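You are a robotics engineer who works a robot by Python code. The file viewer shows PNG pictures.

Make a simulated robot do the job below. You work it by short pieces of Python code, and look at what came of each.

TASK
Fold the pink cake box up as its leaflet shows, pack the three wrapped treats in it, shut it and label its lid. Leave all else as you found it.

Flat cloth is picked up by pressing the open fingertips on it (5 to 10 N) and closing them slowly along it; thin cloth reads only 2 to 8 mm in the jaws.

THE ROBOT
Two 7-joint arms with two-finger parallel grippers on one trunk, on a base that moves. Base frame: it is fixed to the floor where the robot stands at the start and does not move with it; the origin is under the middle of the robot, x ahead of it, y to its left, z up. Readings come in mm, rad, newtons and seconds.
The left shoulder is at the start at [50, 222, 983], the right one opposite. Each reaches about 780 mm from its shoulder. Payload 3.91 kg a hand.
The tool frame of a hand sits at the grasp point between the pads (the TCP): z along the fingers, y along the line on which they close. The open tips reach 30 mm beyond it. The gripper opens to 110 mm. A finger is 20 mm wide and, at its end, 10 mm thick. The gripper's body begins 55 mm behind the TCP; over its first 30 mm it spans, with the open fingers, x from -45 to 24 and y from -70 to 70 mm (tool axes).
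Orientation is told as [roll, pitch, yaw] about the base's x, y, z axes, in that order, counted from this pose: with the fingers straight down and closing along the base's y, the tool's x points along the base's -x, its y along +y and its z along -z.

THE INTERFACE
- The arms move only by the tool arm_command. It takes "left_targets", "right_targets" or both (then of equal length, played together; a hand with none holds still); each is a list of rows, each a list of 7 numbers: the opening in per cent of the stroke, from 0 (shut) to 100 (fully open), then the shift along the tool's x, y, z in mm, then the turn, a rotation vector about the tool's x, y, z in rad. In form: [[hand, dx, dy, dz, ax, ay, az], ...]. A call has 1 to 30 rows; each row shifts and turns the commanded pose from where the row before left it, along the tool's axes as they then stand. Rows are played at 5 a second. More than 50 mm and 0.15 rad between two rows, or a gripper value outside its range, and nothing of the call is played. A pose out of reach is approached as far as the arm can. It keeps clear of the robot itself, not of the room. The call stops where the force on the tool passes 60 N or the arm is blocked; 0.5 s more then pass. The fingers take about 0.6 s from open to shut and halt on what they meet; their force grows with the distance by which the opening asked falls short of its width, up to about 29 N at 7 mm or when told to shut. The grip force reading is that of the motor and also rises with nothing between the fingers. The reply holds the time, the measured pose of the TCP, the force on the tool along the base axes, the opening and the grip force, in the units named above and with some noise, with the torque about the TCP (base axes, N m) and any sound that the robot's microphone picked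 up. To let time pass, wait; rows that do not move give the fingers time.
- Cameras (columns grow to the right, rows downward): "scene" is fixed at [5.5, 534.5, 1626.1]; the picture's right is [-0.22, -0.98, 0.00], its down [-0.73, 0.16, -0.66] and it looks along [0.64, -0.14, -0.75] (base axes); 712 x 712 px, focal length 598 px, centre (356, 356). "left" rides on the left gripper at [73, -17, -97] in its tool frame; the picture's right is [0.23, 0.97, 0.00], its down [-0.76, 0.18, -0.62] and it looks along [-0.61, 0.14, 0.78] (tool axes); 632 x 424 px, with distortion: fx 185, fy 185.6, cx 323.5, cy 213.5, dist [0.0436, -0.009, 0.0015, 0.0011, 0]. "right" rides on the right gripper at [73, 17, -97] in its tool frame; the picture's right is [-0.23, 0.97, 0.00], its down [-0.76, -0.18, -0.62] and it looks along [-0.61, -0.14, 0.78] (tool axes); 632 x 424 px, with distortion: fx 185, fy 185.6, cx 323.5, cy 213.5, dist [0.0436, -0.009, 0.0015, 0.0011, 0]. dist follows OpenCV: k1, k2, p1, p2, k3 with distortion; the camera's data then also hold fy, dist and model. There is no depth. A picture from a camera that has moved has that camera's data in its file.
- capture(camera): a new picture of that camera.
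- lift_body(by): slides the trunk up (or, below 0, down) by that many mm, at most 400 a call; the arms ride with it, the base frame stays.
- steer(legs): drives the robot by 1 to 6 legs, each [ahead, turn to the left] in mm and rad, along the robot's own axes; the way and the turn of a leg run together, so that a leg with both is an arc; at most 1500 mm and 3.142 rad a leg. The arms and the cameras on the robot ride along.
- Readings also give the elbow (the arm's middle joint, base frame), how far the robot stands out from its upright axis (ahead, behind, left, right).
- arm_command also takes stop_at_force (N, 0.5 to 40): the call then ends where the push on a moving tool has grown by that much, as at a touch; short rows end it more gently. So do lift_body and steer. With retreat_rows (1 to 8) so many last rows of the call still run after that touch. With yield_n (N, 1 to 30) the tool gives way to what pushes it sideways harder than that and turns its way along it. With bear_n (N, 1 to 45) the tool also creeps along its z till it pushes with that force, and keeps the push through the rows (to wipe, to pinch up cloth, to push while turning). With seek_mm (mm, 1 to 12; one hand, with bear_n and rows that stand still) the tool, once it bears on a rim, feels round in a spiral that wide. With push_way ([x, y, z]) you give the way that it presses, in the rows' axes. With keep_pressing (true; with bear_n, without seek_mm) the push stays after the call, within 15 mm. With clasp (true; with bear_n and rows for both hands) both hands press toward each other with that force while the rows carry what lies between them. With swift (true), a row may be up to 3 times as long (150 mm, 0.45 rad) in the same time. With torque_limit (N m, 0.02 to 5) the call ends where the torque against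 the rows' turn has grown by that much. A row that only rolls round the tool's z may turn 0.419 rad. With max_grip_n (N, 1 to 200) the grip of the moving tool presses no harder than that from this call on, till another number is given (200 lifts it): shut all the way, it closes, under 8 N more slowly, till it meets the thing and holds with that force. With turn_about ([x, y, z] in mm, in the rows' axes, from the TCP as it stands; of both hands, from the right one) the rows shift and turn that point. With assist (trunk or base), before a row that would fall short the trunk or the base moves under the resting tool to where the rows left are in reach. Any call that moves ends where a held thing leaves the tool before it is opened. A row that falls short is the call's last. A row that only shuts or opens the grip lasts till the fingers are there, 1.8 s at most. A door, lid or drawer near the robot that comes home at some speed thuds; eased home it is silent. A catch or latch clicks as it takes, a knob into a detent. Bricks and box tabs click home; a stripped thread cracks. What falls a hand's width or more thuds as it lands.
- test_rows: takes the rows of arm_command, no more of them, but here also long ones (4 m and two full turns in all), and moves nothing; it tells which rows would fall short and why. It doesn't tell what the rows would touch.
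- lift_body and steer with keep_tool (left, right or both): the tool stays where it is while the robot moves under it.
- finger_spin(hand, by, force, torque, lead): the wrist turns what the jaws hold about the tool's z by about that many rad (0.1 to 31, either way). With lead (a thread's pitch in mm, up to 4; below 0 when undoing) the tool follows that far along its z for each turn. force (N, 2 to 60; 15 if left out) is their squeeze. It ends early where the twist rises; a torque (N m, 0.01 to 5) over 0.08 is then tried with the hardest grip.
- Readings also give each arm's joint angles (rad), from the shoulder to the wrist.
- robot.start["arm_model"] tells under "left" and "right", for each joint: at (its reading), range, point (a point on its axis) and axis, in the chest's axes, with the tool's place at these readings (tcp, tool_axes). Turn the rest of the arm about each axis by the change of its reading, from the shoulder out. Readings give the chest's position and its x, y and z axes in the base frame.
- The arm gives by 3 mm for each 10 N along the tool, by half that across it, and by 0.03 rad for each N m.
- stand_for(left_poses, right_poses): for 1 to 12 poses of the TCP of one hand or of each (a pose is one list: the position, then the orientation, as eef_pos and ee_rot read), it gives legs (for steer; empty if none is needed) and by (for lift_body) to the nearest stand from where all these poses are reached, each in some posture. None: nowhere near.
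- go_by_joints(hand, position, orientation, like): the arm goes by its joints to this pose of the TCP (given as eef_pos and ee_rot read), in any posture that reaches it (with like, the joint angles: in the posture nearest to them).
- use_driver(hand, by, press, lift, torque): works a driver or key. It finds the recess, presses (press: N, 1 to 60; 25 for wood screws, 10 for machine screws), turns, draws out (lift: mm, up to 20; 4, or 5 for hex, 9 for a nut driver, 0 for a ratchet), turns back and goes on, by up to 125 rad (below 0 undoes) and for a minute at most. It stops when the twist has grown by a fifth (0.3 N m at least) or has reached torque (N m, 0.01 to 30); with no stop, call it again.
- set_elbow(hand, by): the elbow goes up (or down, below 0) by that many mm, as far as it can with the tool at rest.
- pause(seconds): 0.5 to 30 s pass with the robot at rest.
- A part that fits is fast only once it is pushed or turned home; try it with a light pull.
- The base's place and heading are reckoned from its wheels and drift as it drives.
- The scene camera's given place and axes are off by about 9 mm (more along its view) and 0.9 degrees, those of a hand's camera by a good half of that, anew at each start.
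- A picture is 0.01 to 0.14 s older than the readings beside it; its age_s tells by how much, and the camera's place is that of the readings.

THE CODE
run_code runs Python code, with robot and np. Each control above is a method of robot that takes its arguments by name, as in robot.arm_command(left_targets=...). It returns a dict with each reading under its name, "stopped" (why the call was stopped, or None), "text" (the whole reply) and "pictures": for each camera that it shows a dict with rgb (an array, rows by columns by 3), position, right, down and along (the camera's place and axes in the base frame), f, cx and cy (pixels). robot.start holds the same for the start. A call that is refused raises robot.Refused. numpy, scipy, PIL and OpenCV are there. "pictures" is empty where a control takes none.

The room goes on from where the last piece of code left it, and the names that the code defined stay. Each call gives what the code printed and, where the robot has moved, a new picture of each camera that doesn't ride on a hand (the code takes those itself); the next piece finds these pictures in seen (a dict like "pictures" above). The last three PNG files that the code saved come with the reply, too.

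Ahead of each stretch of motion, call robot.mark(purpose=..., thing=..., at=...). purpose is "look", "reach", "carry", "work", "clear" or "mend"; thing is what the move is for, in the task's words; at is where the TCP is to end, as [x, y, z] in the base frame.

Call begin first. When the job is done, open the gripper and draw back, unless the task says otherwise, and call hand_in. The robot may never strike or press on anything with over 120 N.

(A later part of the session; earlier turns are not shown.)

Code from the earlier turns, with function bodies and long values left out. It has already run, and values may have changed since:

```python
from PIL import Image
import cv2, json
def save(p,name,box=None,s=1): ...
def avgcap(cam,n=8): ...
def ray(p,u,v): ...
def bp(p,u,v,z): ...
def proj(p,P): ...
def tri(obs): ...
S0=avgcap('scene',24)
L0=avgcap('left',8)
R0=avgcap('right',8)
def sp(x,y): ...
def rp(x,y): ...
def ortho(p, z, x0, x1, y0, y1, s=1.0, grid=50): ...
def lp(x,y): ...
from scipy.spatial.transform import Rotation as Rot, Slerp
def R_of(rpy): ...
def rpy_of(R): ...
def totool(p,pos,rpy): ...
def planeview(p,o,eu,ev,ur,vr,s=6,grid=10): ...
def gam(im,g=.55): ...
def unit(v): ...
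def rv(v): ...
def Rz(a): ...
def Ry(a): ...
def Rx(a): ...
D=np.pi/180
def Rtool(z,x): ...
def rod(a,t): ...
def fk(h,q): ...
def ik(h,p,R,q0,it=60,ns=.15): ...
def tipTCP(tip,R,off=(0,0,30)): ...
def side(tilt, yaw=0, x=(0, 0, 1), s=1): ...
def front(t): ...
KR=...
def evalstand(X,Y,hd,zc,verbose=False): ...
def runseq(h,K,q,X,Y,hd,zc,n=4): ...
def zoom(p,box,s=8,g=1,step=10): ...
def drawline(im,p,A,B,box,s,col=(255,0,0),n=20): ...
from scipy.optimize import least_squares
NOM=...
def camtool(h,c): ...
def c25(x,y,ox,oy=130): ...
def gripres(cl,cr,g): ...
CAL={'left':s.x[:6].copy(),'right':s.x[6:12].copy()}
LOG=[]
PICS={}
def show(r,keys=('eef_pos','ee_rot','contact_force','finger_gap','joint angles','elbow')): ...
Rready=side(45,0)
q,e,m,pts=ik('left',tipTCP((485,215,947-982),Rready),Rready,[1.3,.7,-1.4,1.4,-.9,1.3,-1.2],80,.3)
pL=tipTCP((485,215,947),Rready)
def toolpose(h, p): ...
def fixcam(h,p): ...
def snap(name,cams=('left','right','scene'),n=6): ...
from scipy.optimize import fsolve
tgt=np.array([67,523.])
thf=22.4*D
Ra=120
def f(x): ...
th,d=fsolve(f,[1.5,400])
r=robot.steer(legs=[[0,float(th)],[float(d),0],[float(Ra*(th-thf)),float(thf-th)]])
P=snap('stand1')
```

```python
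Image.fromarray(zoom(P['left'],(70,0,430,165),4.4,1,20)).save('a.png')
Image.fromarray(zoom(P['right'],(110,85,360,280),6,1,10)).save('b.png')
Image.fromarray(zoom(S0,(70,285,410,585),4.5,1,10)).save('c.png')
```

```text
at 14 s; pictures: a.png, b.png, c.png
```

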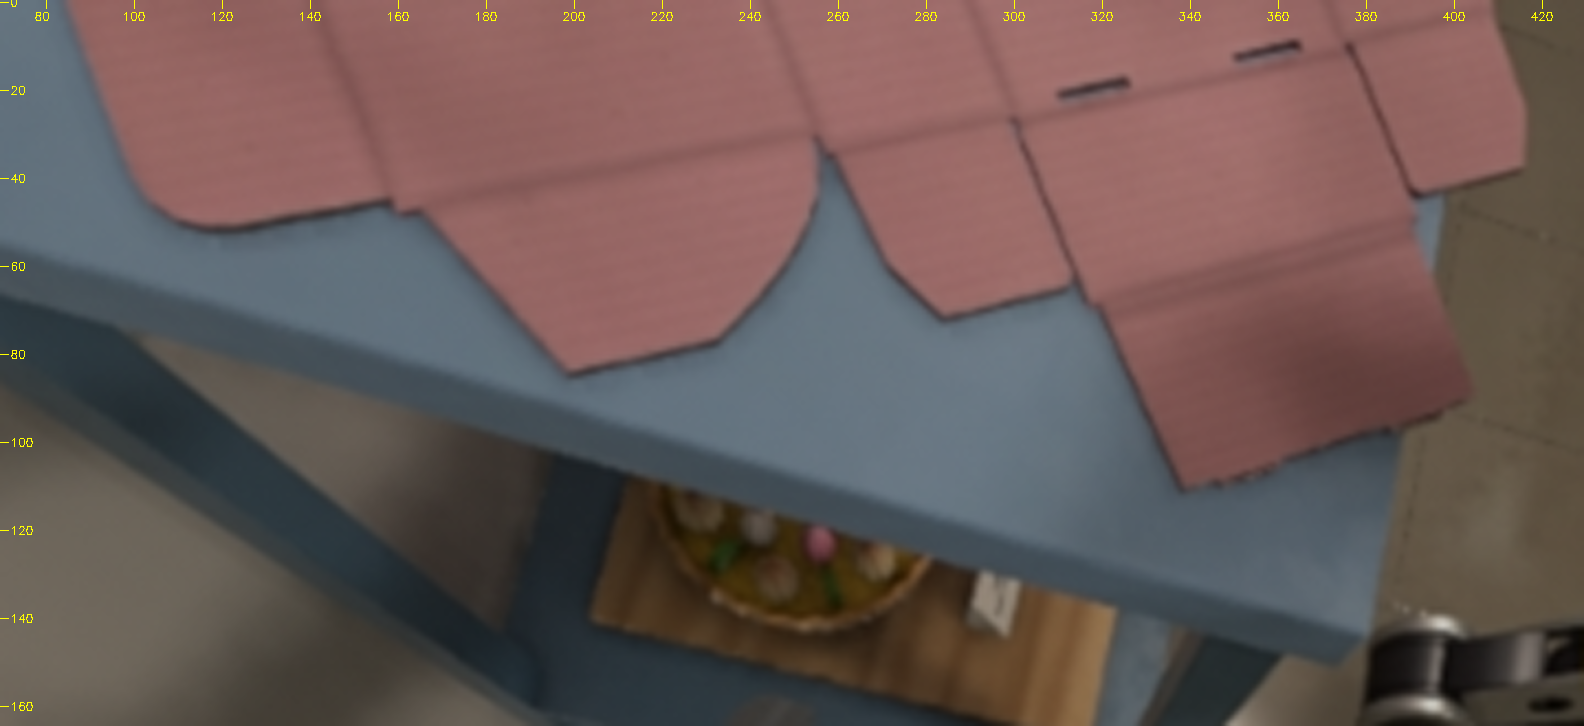

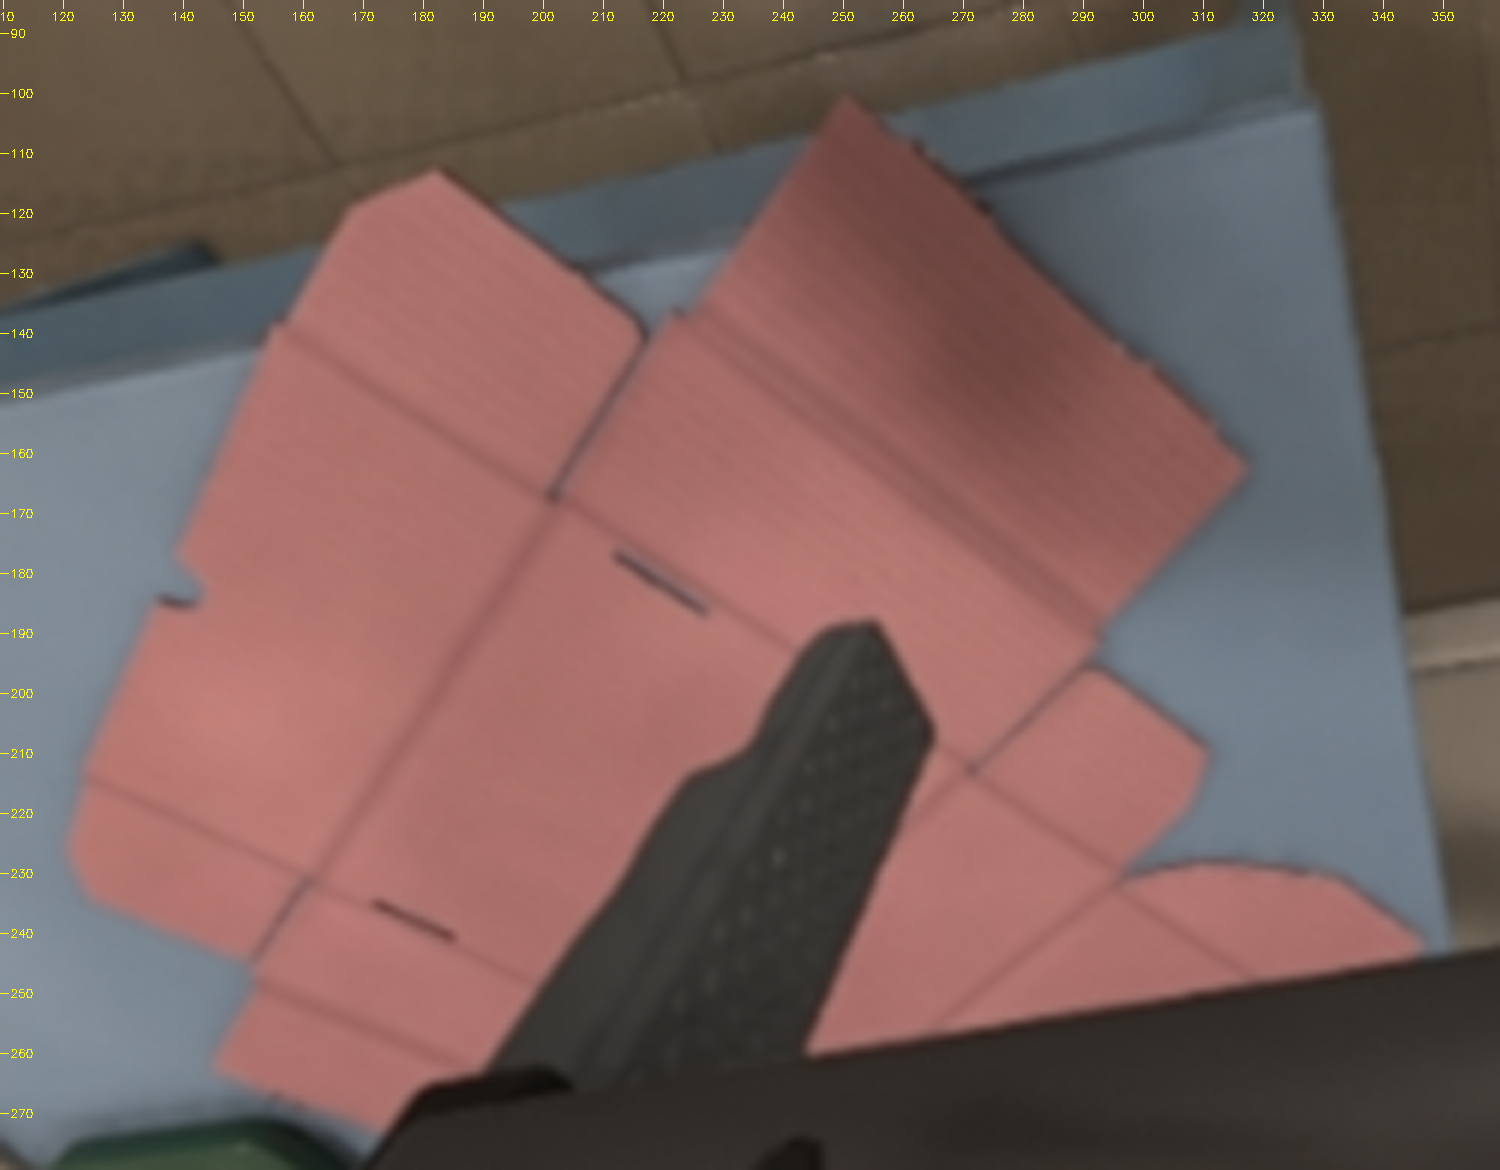

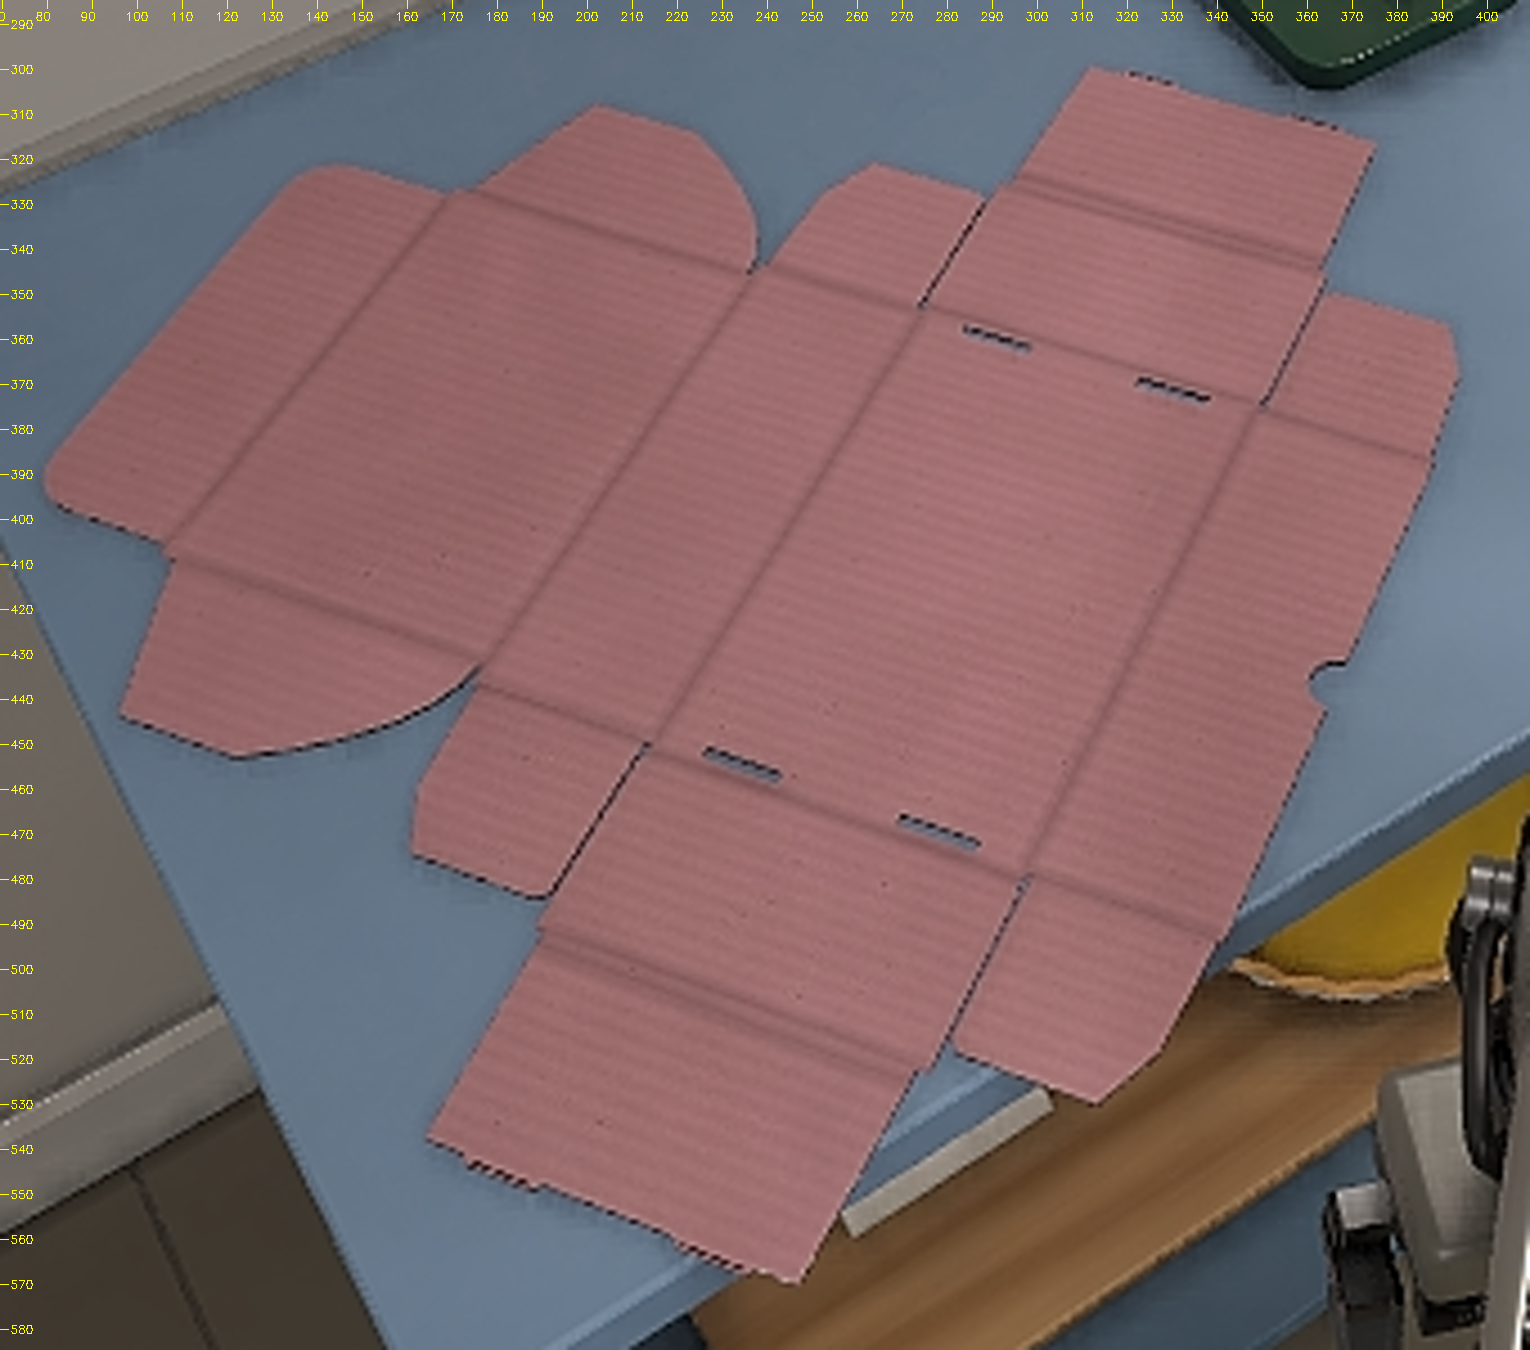

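```python
def unz(x,y,box,s): return ((x+.5)/s-.5+box[0],(y+.5)/s-.5+box[1])
oS={'base':dict(FL=(1025,877),BL=(650,745),FR=(1261,406),BR=(921,309)),'inner':dict(FL=(799,1283),BL=(427,1137),FR=(1377,145),BR=(1091,66)),
'earE':dict(FL=(1101,1103),BL=(412,854),FR=(1449,324),BR=(875,163)),'earT':dict(FL=(1161,1050),BL=(417,790),FR=(1460,378),BR=(827,191)),
'dustT':dict(BL=(120,714),BR=(598,104)),'dustH':dict(BL=(238,757),BR=(697,133)),'lidH':dict(BL=(482,664),BR=(751,273)),'tuck':dict(BL=(165,545),BR=(446,194)),
'wall':dict(FL=(1224,940),FR=(1436,458)),'slot':dict(FL=(938,832),BL=(742,764),FR=(1173,390),BR=(997,338))}
oL={'base':dict(FL=(1349,43),BL=(1015,117)),'inner':dict(FL=(1473,396),BL=(1183,489)),'earE':dict(FL=(1524,167),BL=(944,318)),'earT':dict(FL=(1526,108),BL=(889,266)),'dustT':dict(BL=(570,374)),'dustH':dict(BL=(719,340)),'lidH':dict(BL=(817,135)),'tuck':dict(BL=(392,200)),'slot':dict(FL=(1267,52),BL=(1094,89))}
oR={'base':dict(FL=(552,497),BL=(970,771),FR=(306,880)),'inner':dict(FL=(846,95),BL=(1251,464),FR=(212,1064)),'earE':dict(FL=(436,168),BL=(1212,750),FR=(90,897)),'earT':dict(FL=(350,208),BL=(1190,806),FR=(67,850)),'dustT':dict(BL=(1428,942)),'dustH':dict(BL=(1340,878)),'lidH':dict(BL=(1115,885)),'wall':dict(FL=(274,323),FR=(85,775)),'slot':dict(FL=(661,583),FR=(414,921))}
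names=list(oS);sh0=np.array([[77,116],[73,272],[132,185],[150,165],[285,172],[235,172],[153,108],[305,107],[153,116],[39,111]],float)
def moved(p,c):
    q=dict(p);R=rv(c[3:]);q['position']=np.array(p['position'])+c[:3]
    for k in('right','down','along'): q[k]=R@np.array(p[k])
    return q
P1=PICS['stand1']
def res(x):
    bx,by,bz,th=x[:4];sh=x[4:24].reshape(-1,2);r=[]
    for p,o,box,s,c,sp_,sa in((S0,oS,(70,285),4.5,x[24:30],12,1.5),(P1['left'],oL,(70,0),4.4,x[30:36],1,.25),(P1['right'],oR,(110,85),6,x[36:42],1,.25)):
        q=moved(p,c)
        for n,dd in o.items():
            for k,uv in dd.items():
                a=sh[names.index(n)]*[1 if k[0]=='B' else -1,1 if k[1]=='L' else -1]
                r+=list((proj(q,np.array([bx,by,bz])+Rz(th)@np.r_[a,0])[0]-unz(*uv,box,s))/.5)
        r+=list(c[:3]/sp_)+list(c[3:]/(sa*D))
    return np.array(r)
s=least_squares(res,np.r_[637,520,777,56.5*D,sh0.ravel(),np.zeros(18)],loss='soft_l1')
x=s.x;print(np.round(x[:4],3),x[3]/D,np.sqrt(np.mean(s.fun**2)));print(dict(zip(names,np.round(x[4:24].reshape(-1,2),1).tolist())));print(np.round(x[24:].reshape(3,6),3))
print(np.round(np.sqrt(np.diag(np.linalg.inv(s.jac.T@s.jac)))[:8],3))
B0=x[:4].copy();SC=x[24:30].copy();S0c=moved(S0,SC);L1=moved(P1['left'],x[30:36]);R1=moved(P1['right'],x[36:42])
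zt=B0[2]-1.5
for uv in[(0,245),(1366,636),(1444,195)]: print('L',bp(L1,*unz(*uv,(70,0),4.4),zt))
for uv in[(1318,108),(1452,935),(0,405),(250,347)]: print('R',bp(R1,*unz(*uv,(110,85),6),zt))
for uv in [(171,603),(40,343),(600,336),(347,492)]: print('S',bp(S0c,*uv,zt))
Rb=Rz(B0[3])
im=planeview(S0c,B0[:3],-Rb[:,1],-Rb[:,0],(-290,290),(-390,170),2.4,20);Image.fromarray(im).save('a.png')
```

```text
[661.558 509.969 780.946   0.973] 55.75641595896756 0.6029999636426565
{'base': [77.5, 116.1], 'inner': [69.9, 277.7], 'earE': [135.7, 186.9], 'earT': [148.2, 162.0], 'dustT': [271.1, 175.5], 'dustH': [218.4, 175.2], 'lidH': [155.0, 107.4], 'tuck': [303.7, 102.5], 'wall': [153.0, 115.0], 'slot': [40.2, 111.5]}
[[20.971 -4.692 14.385  0.004  0.002 -0.013]
 [ 0.331 -0.133  0.708  0.    -0.002  0.003]
 [-0.419  0.165 -0.837  0.001  0.001 -0.001]]
[3.025 3.304 3.331 0.004 0.772 1.25  0.684 2.661]
L [821.18706965 907.0358844  779.44551358]
L [376.535829   728.23413079 779.44551358]
L [452.32629625 538.03149864 779.44551358]
R [374.41095846 726.41302115 779.44551358]
R [664.57529723 843.88567261 779.44551358]
R [522.10370997 360.23728336 779.44551358]
R [490.13065963 437.17865068 779.44551358]
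S [370.99215904 718.22983925 779.44551358]
S [936.08364674 950.45155944 779.44551358]
S [ 696.37344061 -119.51611987  779.44551358]
S [481.66682525 439.17542035 779.44551358]
at 14 s; pictures: a.png
```

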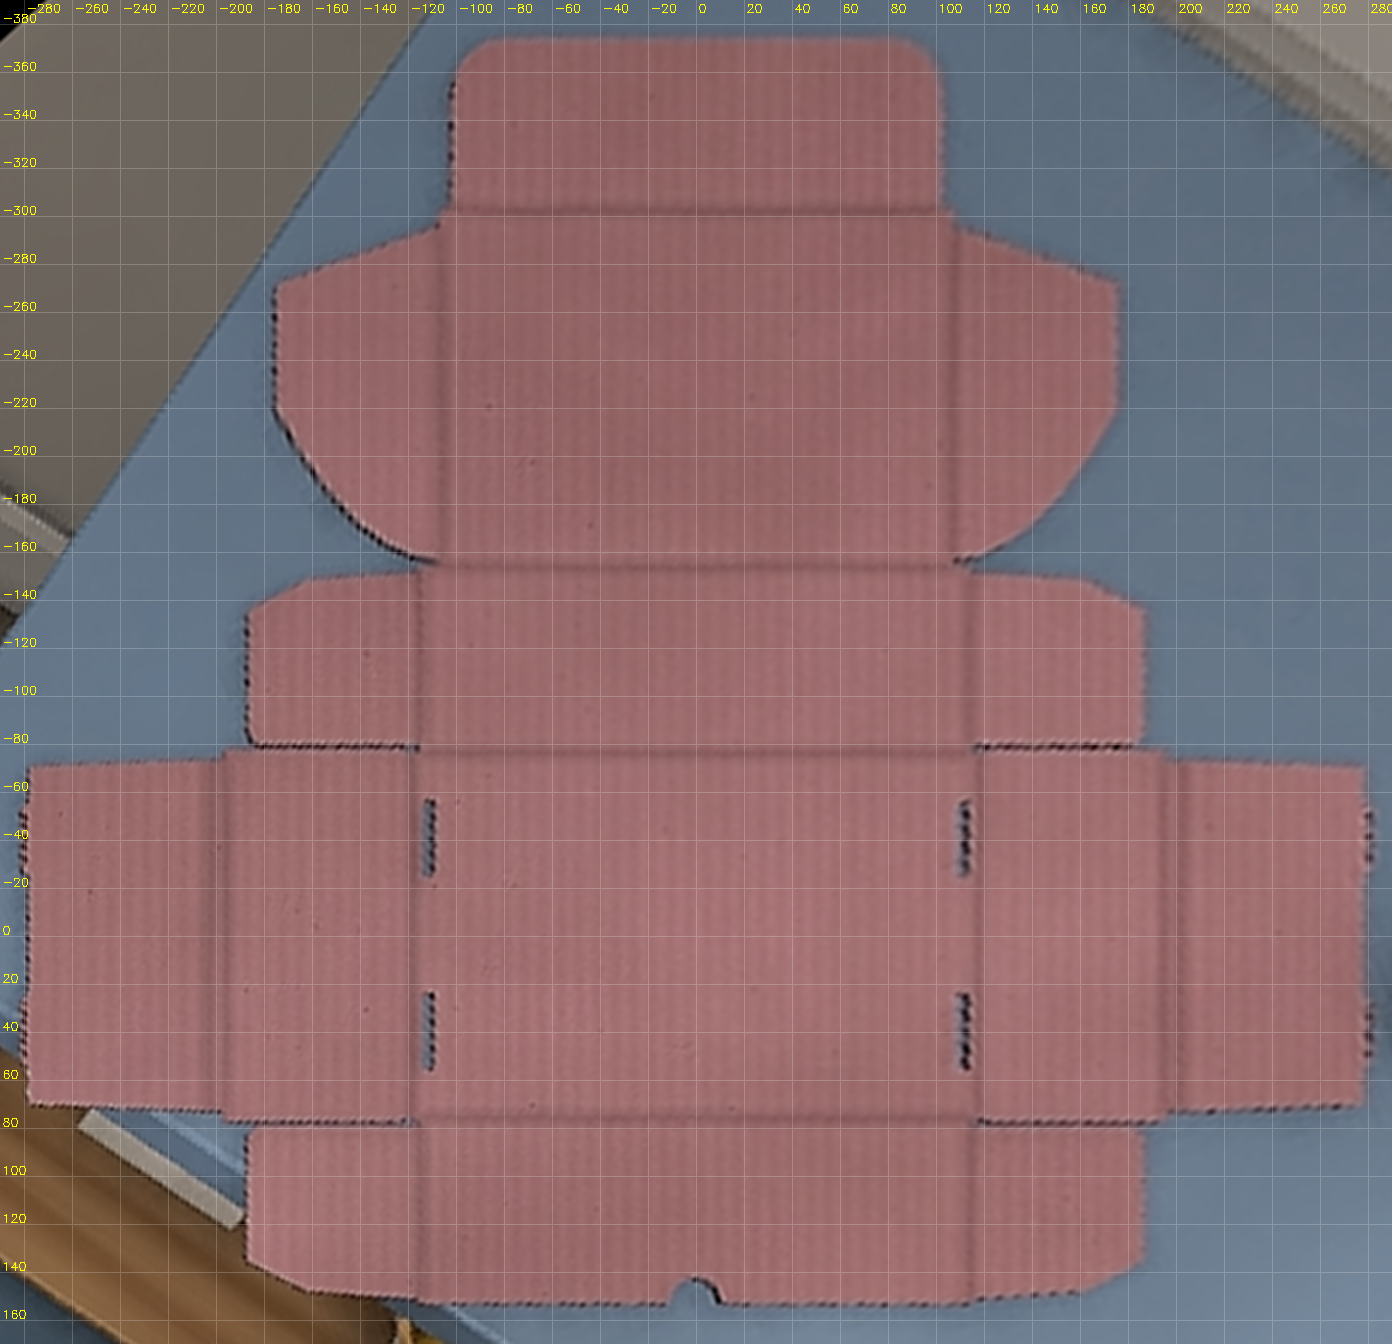

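```python
class Fr:
    def __init__(s,o,th): s.o=np.array(o,float);s.th=th;s.R=Rz(th)
    def p(s,v): return s.o+np.array(v,float)@s.R.T
    def inv(s,v): return (np.array(v,float)-s.o)@s.R
TB=Fr((375,727,779.4),22.0*D)
BX0=Fr((B0[0],B0[1],779.4),B0[3]);BX=Fr(TB.p((54.5,-102,0)),TB.th)
CMD={}
def sync(r,hs=('left','right')):
    for h in hs: CMD[h]=(np.array(r[h+'_eef_pos'],float),R_of(r[h+'_ee_rot']),CMD[h][2] if h in CMD else 100.)
sync(LOG[-1])
TIP=np.array([0,0,30.])
def W(F,tip,R,g=None,off=TIP,v=None): return dict(tip=F.p(tip),R=F.R@R,g=g,off=np.array(off,float),v=v)
def path(h,ws,v=35,w=.13,start=None,n=None,smooth=0,ease=True):
    p,R,g=start or CMD[h];dense=[(p,R,g)];cost=[0]
    for a in ws:
        t0=p+R@a['off'];g1=g if a['g'] is None else a['g'];dr=Rot.from_matrix(R.T@a['R']).as_rotvec();vv=a['v'] or v
        for s in np.linspace(0,1,25)[1:]:
            Rs=R@rv(dr*s);ps=t0+(a['tip']-t0)*s-Rs@a['off'];gs=g+(g1-g)*s
            cost.append(cost[-1]+max(np.linalg.norm(ps-dense[-1][0])/vv,np.linalg.norm(dr)/24/w,abs(g1-g)/24/28,1e-6));dense.append((ps,Rs,gs))
        p,R,g=dense[-1]
    cost=np.array(cost);Ps=np.array([d[0] for d in dense]);Gs=np.array([d[2] for d in dense]);sl=Slerp(cost,Rot.from_matrix(np.array([d[1] for d in dense])))
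    N=n or max(1,int(np.ceil(cost[-1]+(1 if ease else 0))))
    ts=np.arange(1,N+1,dtype=float)
    if ease and N>2:
        st_=np.ones(N);st_[0]=st_[-1]=.5;ts=np.cumsum(st_)
    ts=np.minimum(ts/ts[-1]*cost[-1],cost[-1]);out=[]
    for t in ts:
        k=min(smooth,t,cost[-1]-t);tt=np.clip(t+np.linspace(-k,k,9),0,cost[-1])
        out.append((np.array([np.interp(tt,cost,Ps[:,i]).mean() for i in range(3)]),sl(tt).mean().as_matrix(),float(np.interp(t,cost,Gs))))
    return out
def torows(h,ps,start=None):
    p,R,g=start or CMD[h];rows=[]
    for p1,R1,g1 in ps:
        rows.append([float(np.clip(g1,0,100))]+[float(a) for a in R.T@(p1-p)]+[float(a) for a in Rot.from_matrix(R.T@R1).as_rotvec()]);p,R=p1,R1
    return rows
def pad(ps,n,h): return list(ps)+[ps[-1] if len(ps) else CMD[h]]*(n-len(ps))
def test(**k):
    n=max(len(v) for v in k.values());a={}
    for h,ps in k.items():
        ps=pad(ps,n,h);st_=int(np.ceil(n/30));a[h+'_targets']=torows(h,ps[(n-1)%st_::st_])
    print('test:',robot.test_rows(**a)['text'])
def go(left=None,right=None,quiet=False,**kw):
    k={h:v for h,v in(('left',left),('right',right)) if v is not None};n=max(len(v) for v in k.values());k={h:pad(v,n,h) for h,v in k.items()}
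    nc=int(np.ceil(n/30));sz=int(np.ceil(n/nc))
    for i in range(0,n,sz):
        r=robot.arm_command(**{h+'_targets':torows(h,v[i:i+sz]) for h,v in k.items()},**kw)
        for h,v in k.items(): CMD[h]=v[i:i+sz][-1]
        if r['stopped']: sync(r,list(k));break
        if i+sz<n and any(w in r['text'] for w in('sound','click','short')): print(r['text'])
    if not quiet: show(r)
    else: LOG.append(r)
    for h in k: print('  ',h,'measured-commanded',np.round(r[h+'_eef_pos']-CMD[h][0],1),round(Rot.from_matrix(R_of(r[h+'_ee_rot'])@CMD[h][1].T).magnitude(),3))
    return r
def chest(r=None):
    r=r or LOG[-1];return Fr(r['chest position'],r['robot x, y, heading'][2])
def iksim(h,ps,q=None,every=3,C=None):
    C=C or chest();q=np.array(LOG[-1][h+'_joint angles'] if q is None else q)
    for i,(p,R,g) in enumerate(ps):
        q,e,m,pts=ik(h,C.inv(p),C.R.T@R,q,20,.1)
        if i%every==0 or i==len(ps)-1 or e>1: print(i,np.round(q,2),round(e,1),round(m.min(),2),'elbow',np.round(BX.inv(C.p(pts[3]))))
    return q
def pose(a): return (a['tip']-a['R']@a['off'],a['R'],a['g'])
EDGE=(10,0,30)
a0=W(BX0,(-12,-42,50),front(38),100,EDGE)
C=chest();p,R,_=pose(a0)
qR,e,m,pts=ik('right',C.inv(p),C.R.T@R,[1.4,1.1,-1.4,1.5,1.5,-1,0],80,.3);print(qR,e,C.p(pts[3]))
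def dragws(z):
    ws=[]
    for s in np.linspace(0,1,7)[1:]:
        c=BX0.p((-12,-42,z))*(1-s)+BX.p((-12,-42,z))*s
        ws.append(W(Fr(c,BX0.th+(BX.th-BX0.th)*s),(0,0,0),front(38),100,EDGE))
    return ws
ps=path('right',[W(BX0,(-12,-42,0),front(38),100,EDGE)]+dragws(0)+[W(BX,(-12,-42,0),front(0),100,EDGE)],v=22,start=pose(a0))
q=iksim('right',ps,qR)
runseq('right',KR[3:],q,-430,20,0,982)
```

```text
[ 1.38168242  1.09278774 -1.23021344  1.6459611   1.51581322 -1.08549697 -0.03157615] 3.771084573879687e-13 [435.31510959 152.69802036 959.41232631]
0 [ 1.36  1.09 -1.23  1.65  1.51 -1.06 -0.03] 0.0 0.86 elbow [-215. -453.  176.]
3 [ 1.27  1.11 -1.27  1.76  1.35 -0.98  0.15] 0.0 0.75 elbow [-220. -455.  164.]
6 [ 1.27  1.07 -1.29  2.01  1.07 -1.09  0.63] 0.0 0.51 elbow [-211. -449.  160.]
9 [ 1.28  0.94 -1.32  2.18  0.87 -1.32  1.03] 0.0 0.34 elbow [-182. -425.  151.]
12 [ 1.33  0.73 -1.41  2.26  0.78 -1.58  1.4 ] 0.0 0.25 elbow [-139. -379.  150.]
15 [ 1.46  0.54 -1.51  2.21  0.93 -1.69  1.65] 0.0 0.3 elbow [-105. -330.  175.]
18 [ 1.58  0.52 -1.53  1.93  1.41 -1.58  1.43] 0.0 0.42 elbow [-101. -325.  207.]
20 [ 1.62  0.48 -1.58  1.76  1.62 -1.58  1.3 ] 0.0 0.43 elbow [ -97. -315.  217.]
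right [  90 -160   45] [ 1.14  0.85 -0.97  1.3   2.13 -1.4   1.91] 0.0 0.6 [-186. -415.  129.]
right [ 35 -90  45] [ 1.07  1.04 -1.06  1.89  1.92 -0.91  2.45] 0.0 0.56 [-230. -450.  135.]
right [ -90 -160   45] [ 0.74  1.44 -0.81  2.11  2.31 -1.06  1.97] 0.0 0.4 [-334. -495.  175.]
right [   0 -262   -4] [ 0.52  1.06 -0.44  1.4   2.25 -1.55  0.07] 0.0 0.46 [-289. -458.   82.]
right [   0 -118  140] [ 1.32  0.97 -0.93  1.79  2.06 -1.44  0.85] 0.0 0.57 [-202. -439.  172.]
right [   0 -112   20] [ 1.78  0.65 -1.72  1.82  1.73 -1.51  1.15] 0.0 0.5 [-136. -366.  255.]
at 14 s; pictures: none, as the robot has not moved
```

```python
a0=W(BX0,(-12,-42,90),front(38),100,EDGE);p0,R0_,_=pose(a0)
qR,e,m,pts=ik('right',C.inv(p0),C.R.T@R0_,qR,80,.3);print(qR,e)
q0=np.array(LOG[-1]['right_joint angles'])
for s in np.linspace(0,1,11):
    p,R,pts,_=fk('right',q0+(qR-q0)*s);print(round(s,1),np.round(BX.inv(C.p(p))),np.round(R[:,2],2),np.round(BX.inv(C.p(pts[5]))))
print(BX.inv(CMD['left'][0]))
```

```text
[ 1.45176884  1.07328592 -1.18916631  1.62402704  1.5444659  -1.18694229 -0.02736887] 4.290185699703334e-13
0.0 [-32.  89. 236.] [-0. -0. -1.] [-32.  89. 426.]
0.1 [-49. 120. 247.] [-0.22  0.38 -0.9 ] [ -4.  48. 418.]
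0.2 [-54. 139. 291.] [-0.36  0.71 -0.6 ] [ 19.   6. 406.]
0.3 [-32. 135. 352.] [-0.34  0.92 -0.21] [ 38. -37. 392.]
0.4 [ 20. 105. 407.] [-0.14  0.98  0.17] [ 52. -80. 376.]
0.5 [ 92.  49. 434.] [0.19 0.9  0.4 ] [  62. -123.  358.]
0.6 [165. -24. 419.] [0.54 0.73 0.42] [  66. -165.  339.]
0.7 [ 218. -100.  363.] [0.82 0.53 0.22] [  66. -206.  321.]
0.8 [ 232. -168.  279.] [ 0.92  0.38 -0.12] [  60. -246.  303.]
0.9 [ 203. -220.  191.] [ 0.81  0.31 -0.5 ] [  51. -283.  285.]
1.0 [ 134. -254.  120.] [ 0.52  0.33 -0.79] [  37. -319.  269.]
[ 48.21630254 270.27492741 187.6       ]
at 14 s; pictures: none, as the robot has not moved
```

```python
a0=W(BX0,(-12,-42,70),front(38),100,EDGE);p0,R0_,_=pose(a0)
qR,e,m,pts=ik('right',C.inv(p0),C.R.T@R0_,qR,80,.3)
robot.mark(purpose='reach',thing='pink cake box',at=pose(W(BX0,(-12,-42,1),front(38),100,EDGE))[0].tolist())
r=robot.go_by_joints(hand='right',position=p0.tolist(),orientation=rpy_of(R0_).tolist(),like=qR.tolist());show(r)
CMD['right']=(p0,R0_,100.)
print(np.round(r['right_eef_pos']-p0,1))
P=snap('above')
def both(P,name='a.png',s=1.8,g=1):
    Image.fromarray(gam(np.vstack([cv2.resize(P[c]['rgb'],None,fx=s,fy=s,interpolation=cv2.INTER_CUBIC) for c in('left','right')]),g)).save(name)
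both(P)
```

```text
t 19.0 stopped: None
  left eef_pos=[407.6, 921.2, 966.9] ee_rot=[0.001, 0.781, 1.983] contact_force=[0.4, 0.2, -0.3] finger_gap=110.2 joint angles=[1.723, 0.991, -1.389, 1.389, -0.838, 1.527, -1.059] elbow=[80.7, 1024.9, 1013.6]
  right eef_pos=[684.1, 467.3, 880.5] ee_rot=[0.004, -0.666, 0.971] contact_force=[0.0, 0.3, 0.0] finger_gap=110.0 joint angles=[1.377, 1.079, -1.155, 1.634, 1.518, -1.157, -0.033] elbow=[435.3, 159.1, 960.5]
   robot x, y, heading [55.6, 509.6, 0.412]
   stands out [612.0, 293.0, 523.0, 543.0]
   chest position [58.6, 509.1, 981.6]
[ 0.5 -0.4  1.3]
at 19 s; pictures: scene, a.png
```

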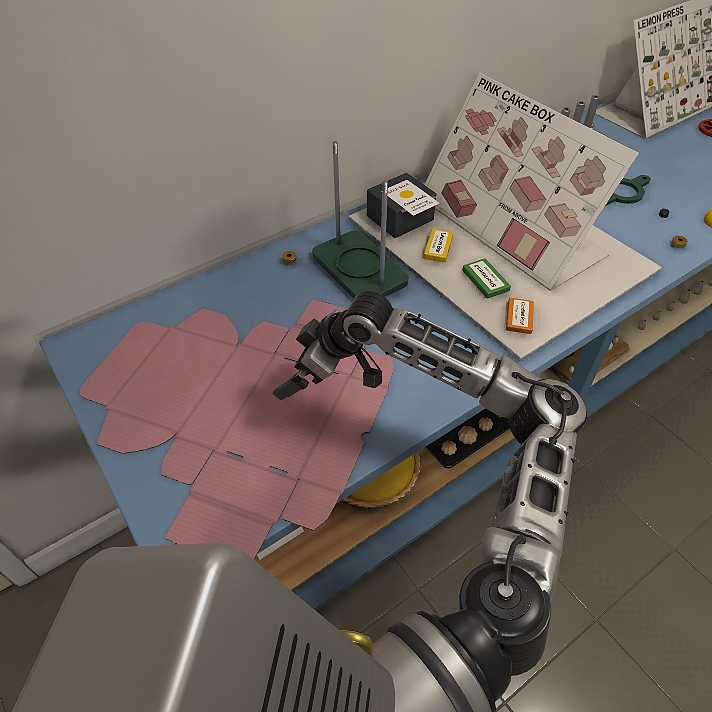

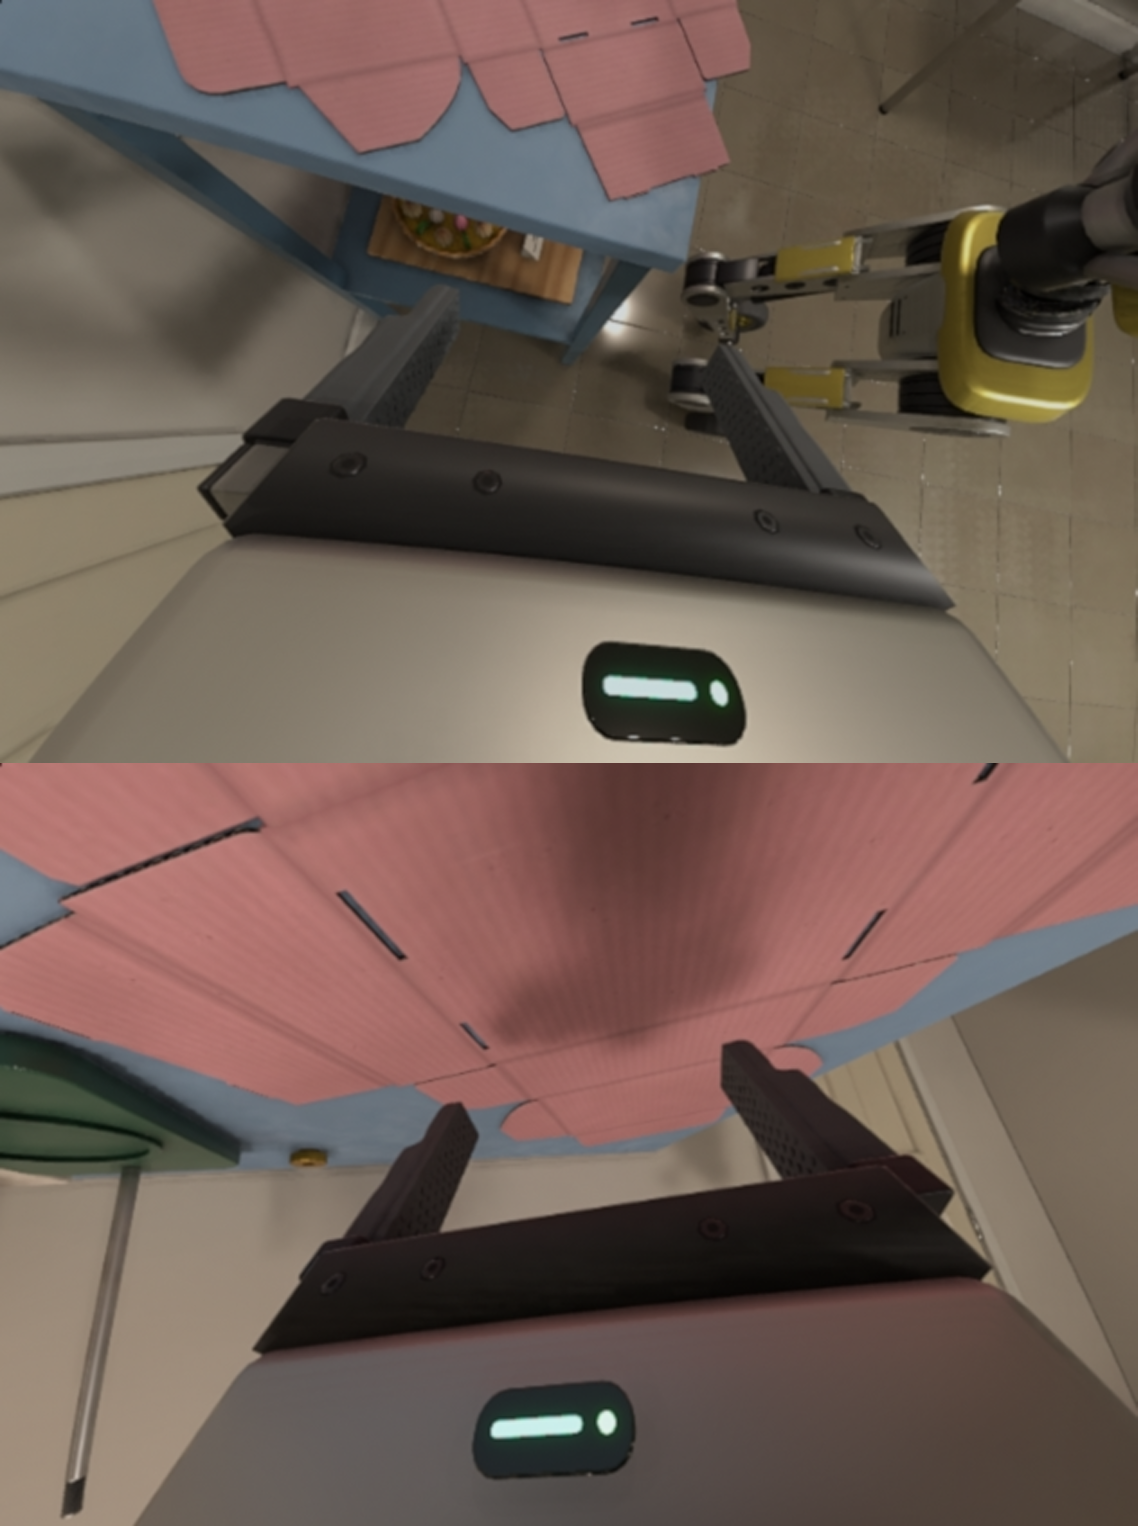

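```python
DM=dict(a=76.5,b=117.5,be=115.,H=76.5,Hb=77.,lid=149.5,tuck=71.,bl=107.,ho=79.,rw=6.3,hi=74.7,zc=1.0)
def hinge(pt,ax,ang):
    T=np.eye(4);R=rod(unit(ax),ang*D);T[:3,:3]=R;T[:3,3]=np.array(pt)-R@np.array(pt);return T
def panels(A):
    # A: angles in degrees; returns name -> polygon (box frame)
    m=DM;a,b,be,bl,z=m['a'],m['b'],m['be'],m['bl'],m['zc'];g=lambda k:A.get(k,0.);out={}
    def add(n,T,pts): out[n]=(np.c_[np.array(pts,float),np.full(len(pts),z),np.ones(len(pts))]@T.T)[:,:3]
    I=np.eye(4);add('base',I,[(-a,-b),(a,-b),(a,b),(-a,b)])
    Tf=hinge((-a,0,z),(0,1,0),g('F'));Tb=hinge((a,0,z),(0,-1,0),g('B'));xf=-a-m['H'];xb=a+m['Hb'];xl=xb+m['lid'];xt=xl+m['tuck']
    add('F',Tf,[(-a,-be),(xf,-be),(xf,be),(-a,be)]);add('B',Tb,[(a,-be),(xb,-be),(xb,be),(a,be)])
    Tl=Tb@hinge((xb,0,z),(0,-1,0),g('lid'));add('lid',Tl,[(xb,-bl),(xl,-bl),(xl,bl),(xb,bl)])
    add('tuck',Tl@hinge((xl,0,z),(0,-1,0),g('tuck')),[(xl,-102),(xt-18,-102),(xt-5,-97),(xt,-84),(xt,84),(xt-5,97),(xt-18,102),(xl,102)])
    for n,s in(('L',1),('R',-1)):
        for w,T,k in(('F',Tf,-1),('B',Tb,1)):
            add('e'+w+n,T@hinge((0,s*be,z),(s,0,0),g('e'+w+n)),[(k*x,s*y) for x,y in[(79,be),(79,184),(82,187),(135.7,187),(148.2,162),(151.5,be)]])
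        add('d'+n,Tl@hinge((0,s*bl,z),(s,0,0),g('d'+n)),[(x,s*y) for x,y in[(155.5,bl),(161,124),(172,141),(192,159),(218.4,175.3),(271,175.3),(295,bl)]])
        y1=b+m['ho'];y2=y1+m['rw'];y3=y2+m['hi']
        To=hinge((0,s*b,z),(s,0,0),g('o'+n));Tr=To@hinge((0,s*y1,z),(s,0,0),g('r'+n));Ti=Tr@hinge((0,s*y2,z),(s,0,0),g('i'+n))
        add('o'+n,To,[(-77,s*b),(-77,s*y1),(77,s*y1),(77,s*b)]);add('r'+n,Tr,[(-73,s*y1),(-73,s*y2),(73,s*y2),(73,s*y1)]);add('i'+n,Ti,[(-73,s*y2),(-70,s*y3),(70,s*y3),(73,s*y2)])
        for k in(-1,1): add('slot%s%d'%(n,k),I,[(k*25,s*109.5),(k*55.5,s*109.5),(k*55.5,s*113.5),(k*25,s*113.5)])
    return out
def overlay(p,F,A,box=None,s=2,g=1,col=(0,255,255),skip=(),table=True,extra=()):
    h,w=p['rgb'].shape[:2];box=box or(0,0,w,h);im=zoom(p,box,s,g,20 if s>=3 else 50)
    if A is not None:
      for n,pts in panels(A).items():
        if n in skip: continue
        pts=F.p(pts)
        for i in range(len(pts)): drawline(im,p,pts[i],pts[(i+1)%len(pts)],box,s,col,8)
    if table:
        for i in range(6):
            drawline(im,p,TB.p((i*100,0,0)),TB.p((i*100+100,0,0)),box,s,(255,255,0));drawline(im,p,TB.p((0,-i*100,0)),TB.p((0,-i*100-100,0)),box,s,(255,255,0))
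    for a,b in extra: drawline(im,p,a,b,box,s,(255,0,0))
    return im
def out(im,name='a.png'): Image.fromarray(im).save(name)
out(overlay(P['right'],BX0,{},(0,0,632,240),2.5))
```

```text
at 19 s; pictures: a.png
```

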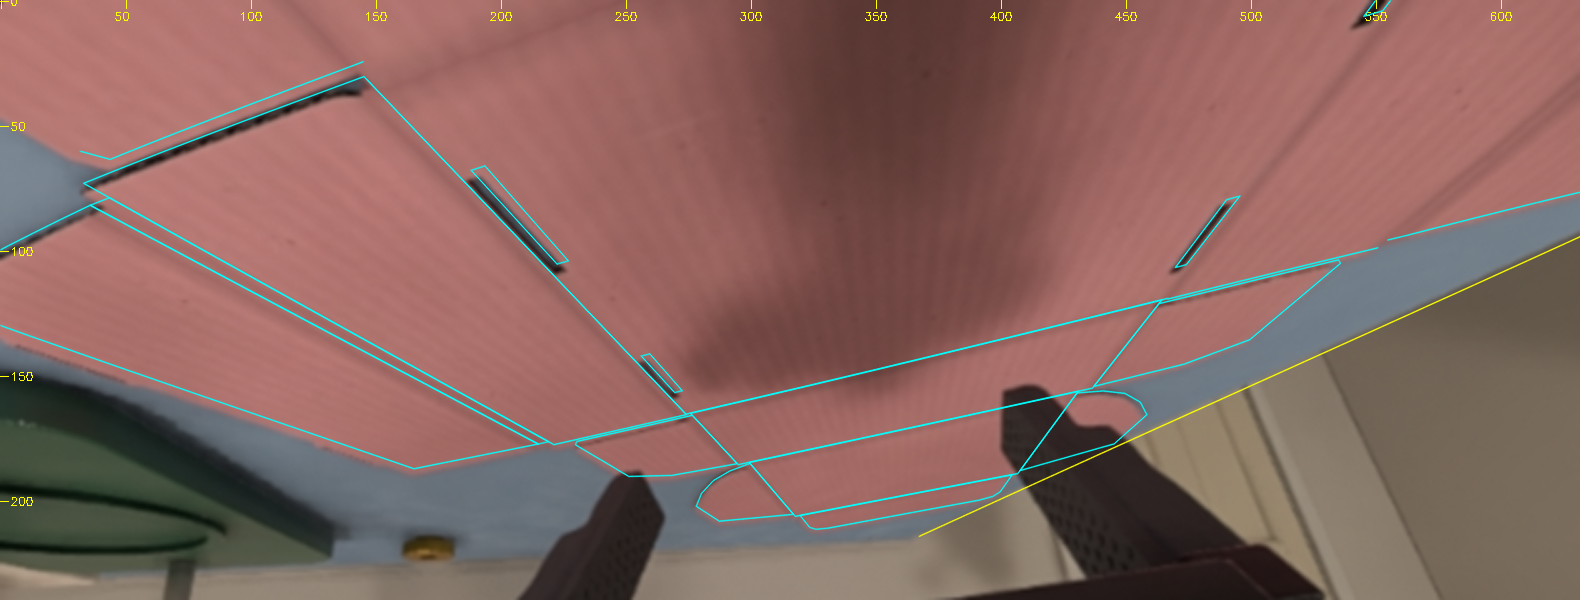

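```python
r=go(right=path('right',[W(BX0,(-12,-42,12),front(38),100,EDGE)],v=25),quiet=True)
r=go(right=path('right',[W(BX0,(-12,-42,-8),front(38),100,EDGE)],v=3,ease=False),stop_at_force=7)
print(r['text'])
def tipnow(h,F=None,off=TIP,r=None):
    r=r or LOG[-1];p=np.array(r[h+'_eef_pos'])+R_of(r[h+'_ee_rot'])@np.array(off,float);return (F or BX).inv(p)
print(tipnow('right',BX0,EDGE))
```

```text
right measured-commanded [-0.6  0.  -1. ] 0.003
t 21.9 stopped: stopped in row 7 (right hand): the force on the tool changed by as much as was asked; the commanded pose now lies on the row's line, as far along as the tool got
  left eef_pos=[407.4, 921.2, 966.9] ee_rot=[0.001, 0.781, 1.983] contact_force=[0.3, 0.3, -1.2] finger_gap=110.2 joint angles=[1.723, 0.993, -1.389, 1.389, -0.838, 1.527, -1.059] elbow=[80.7, 1024.9, 1013.6]
  right eef_pos=[685.4, 467.6, 813.1] ee_rot=[0.0, -0.669, 0.971] contact_force=[-0.3, -0.8, 1.9] finger_gap=109.9 joint angles=[1.234, 1.086, -1.183, 1.641, 1.454, -1.0, -0.051] elbow=[429.3, 151.4, 937.9]
   right joints allow a turn about the tool's z of [2.967, -2.967]
   robot x, y, heading [55.7, 509.6, 0.412]
   stands out [614.0, 293.0, 523.0, 544.0]
   chest position [58.5, 509.0, 981.5]
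   stopped in row 7 (right hand) the force on the tool changed by as much as was asked; the commanded pose now lies on the row's line, as far along as the tool got
   right measured-commanded [0. 0. 0.] 0.0
t: 21.9
left_eef_pos: [407.4, 921.2, 966.9]
left_ee_rot: [0.001, 0.781, 1.983]
left_contact_force: [0.3, 0.3, -1.2]
left_ft_torque: [0.0, -0.04, 0.02]
left_finger_gap: 110.2
left_grasp_force: 0.1
left_joint angles: [1.723, 0.993, -1.389, 1.389, -0.838, 1.527, -1.059]
left_elbow: [80.7, 1024.9, 1013.6]
right_eef_pos: [685.4, 467.6, 813.1]
right_ee_rot: [0.0, -0.669, 0.971]
right_contact_force: [-0.3, -0.8, 1.9]
right_ft_torque: [0.06, 0.04, 0.01]
right_finger_gap: 109.9
right_grasp_force: 0.1
right_joint angles: [1.234, 1.086, -1.183, 1.641, 1.454, -1.0, -0.051]
right_elbow: [429.3, 151.4, 937.9]
right joints allow a turn about the tool's z of: [2.967, -2.967]
trunk travel left (down, up): [-223.0, 259.0]
robot x, y, heading: [55.7, 509.6, 0.412]
stands out: [614.0, 293.0, 523.0, 544.0]
chest position: [58.5, 509.0, 981.5]
chest axes: [[0.9161, 0.401, 0.0002], [-0.401, 0.9161, -0.0001], [-0.0003, 0.0, 1.0]]
stopped in row 7 (right hand): the force on the tool changed by as much as was asked; the commanded pose now lies on the row's line, as far along as the tool got
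[-10.84671262 -43.5739164    3.96471365]
at 22 s; pictures: scene
```

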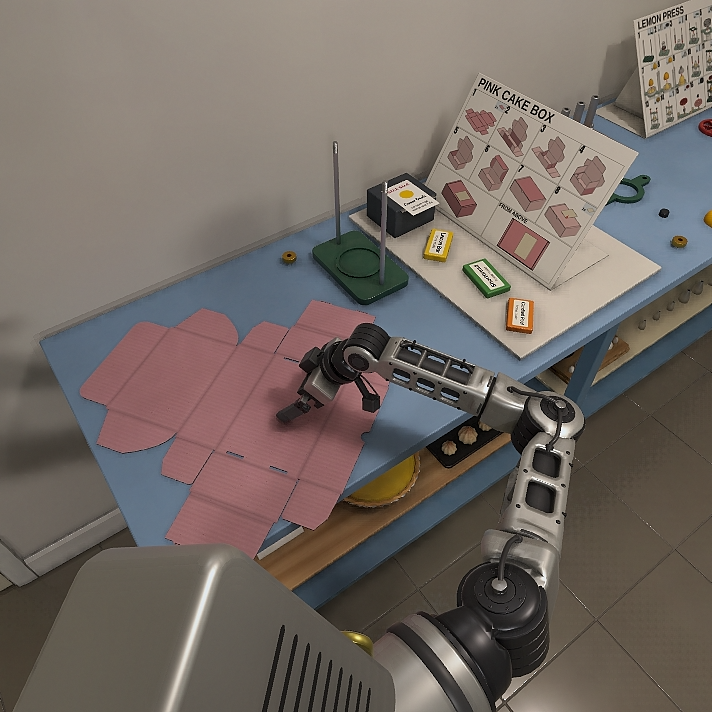

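```python
for F in(TB,BX,BX0): F.o[2]=781.4
zc=tipnow('right',BX0,EDGE)[2]
ws=dragws(zc)
ps=path('right',ws[:5],v=22,w=.07)
test(right=ps)
pw=(CMD['right'][1].T@np.array([0,0,-1.])).tolist()
robot.mark(purpose='carry',thing='pink cake box',at=pose(ws[-1])[0].tolist())
r=go(right=ps,bear_n=9,push_way=pw,keep_pressing=True)
print(r['right_ft_torque'],tipnow('right',BX,EDGE))
P=snap('drag1')
Fd=Fr(ws[4]['tip']-Rz(BX0.th+(BX.th-BX0.th)*5/6)@np.array([-12,-42,zc]),BX0.th+(BX.th-BX0.th)*5/6)
out(np.vstack([overlay(P['left'],Fd,{},(0,0,632,260),2.4),overlay(P['right'],Fd,{},(0,0,632,260),2.4)]))
```

```text
test: every row is in reach
t 24.7 stopped: None
  left eef_pos=[407.5, 921.1, 969.0] ee_rot=[-0.001, 0.781, 1.981] contact_force=[0.1, -0.5, 0.4] finger_gap=110.2 joint angles=[1.724, 0.991, -1.389, 1.389, -0.838, 1.527, -1.059] elbow=[80.7, 1024.9, 1013.6]
  right eef_pos=[496.1, 581.6, 813.3] ee_rot=[0.0, -0.67, 0.477] contact_force=[3.5, -2.5, 12.3] finger_gap=109.7 joint angles=[1.211, 0.696, -1.276, 2.269, 0.73, -1.667, 1.339] elbow=[475.0, 256.0, 900.8]
   right joints allow a turn about the tool's z of [2.269, -5.061]
   robot x, y, heading [55.6, 509.6, 0.412]
   stands out [555.0, 293.0, 523.0, 464.0]
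   chest position [58.2, 508.8, 981.7]
   right measured-commanded [ 0.3 -0.7  0.1] 0.009
[-0.02, -0.26, 0.01] [ 14.05886781 -77.17494405   2.17549015]
at 25 s; pictures: scene, a.png
```

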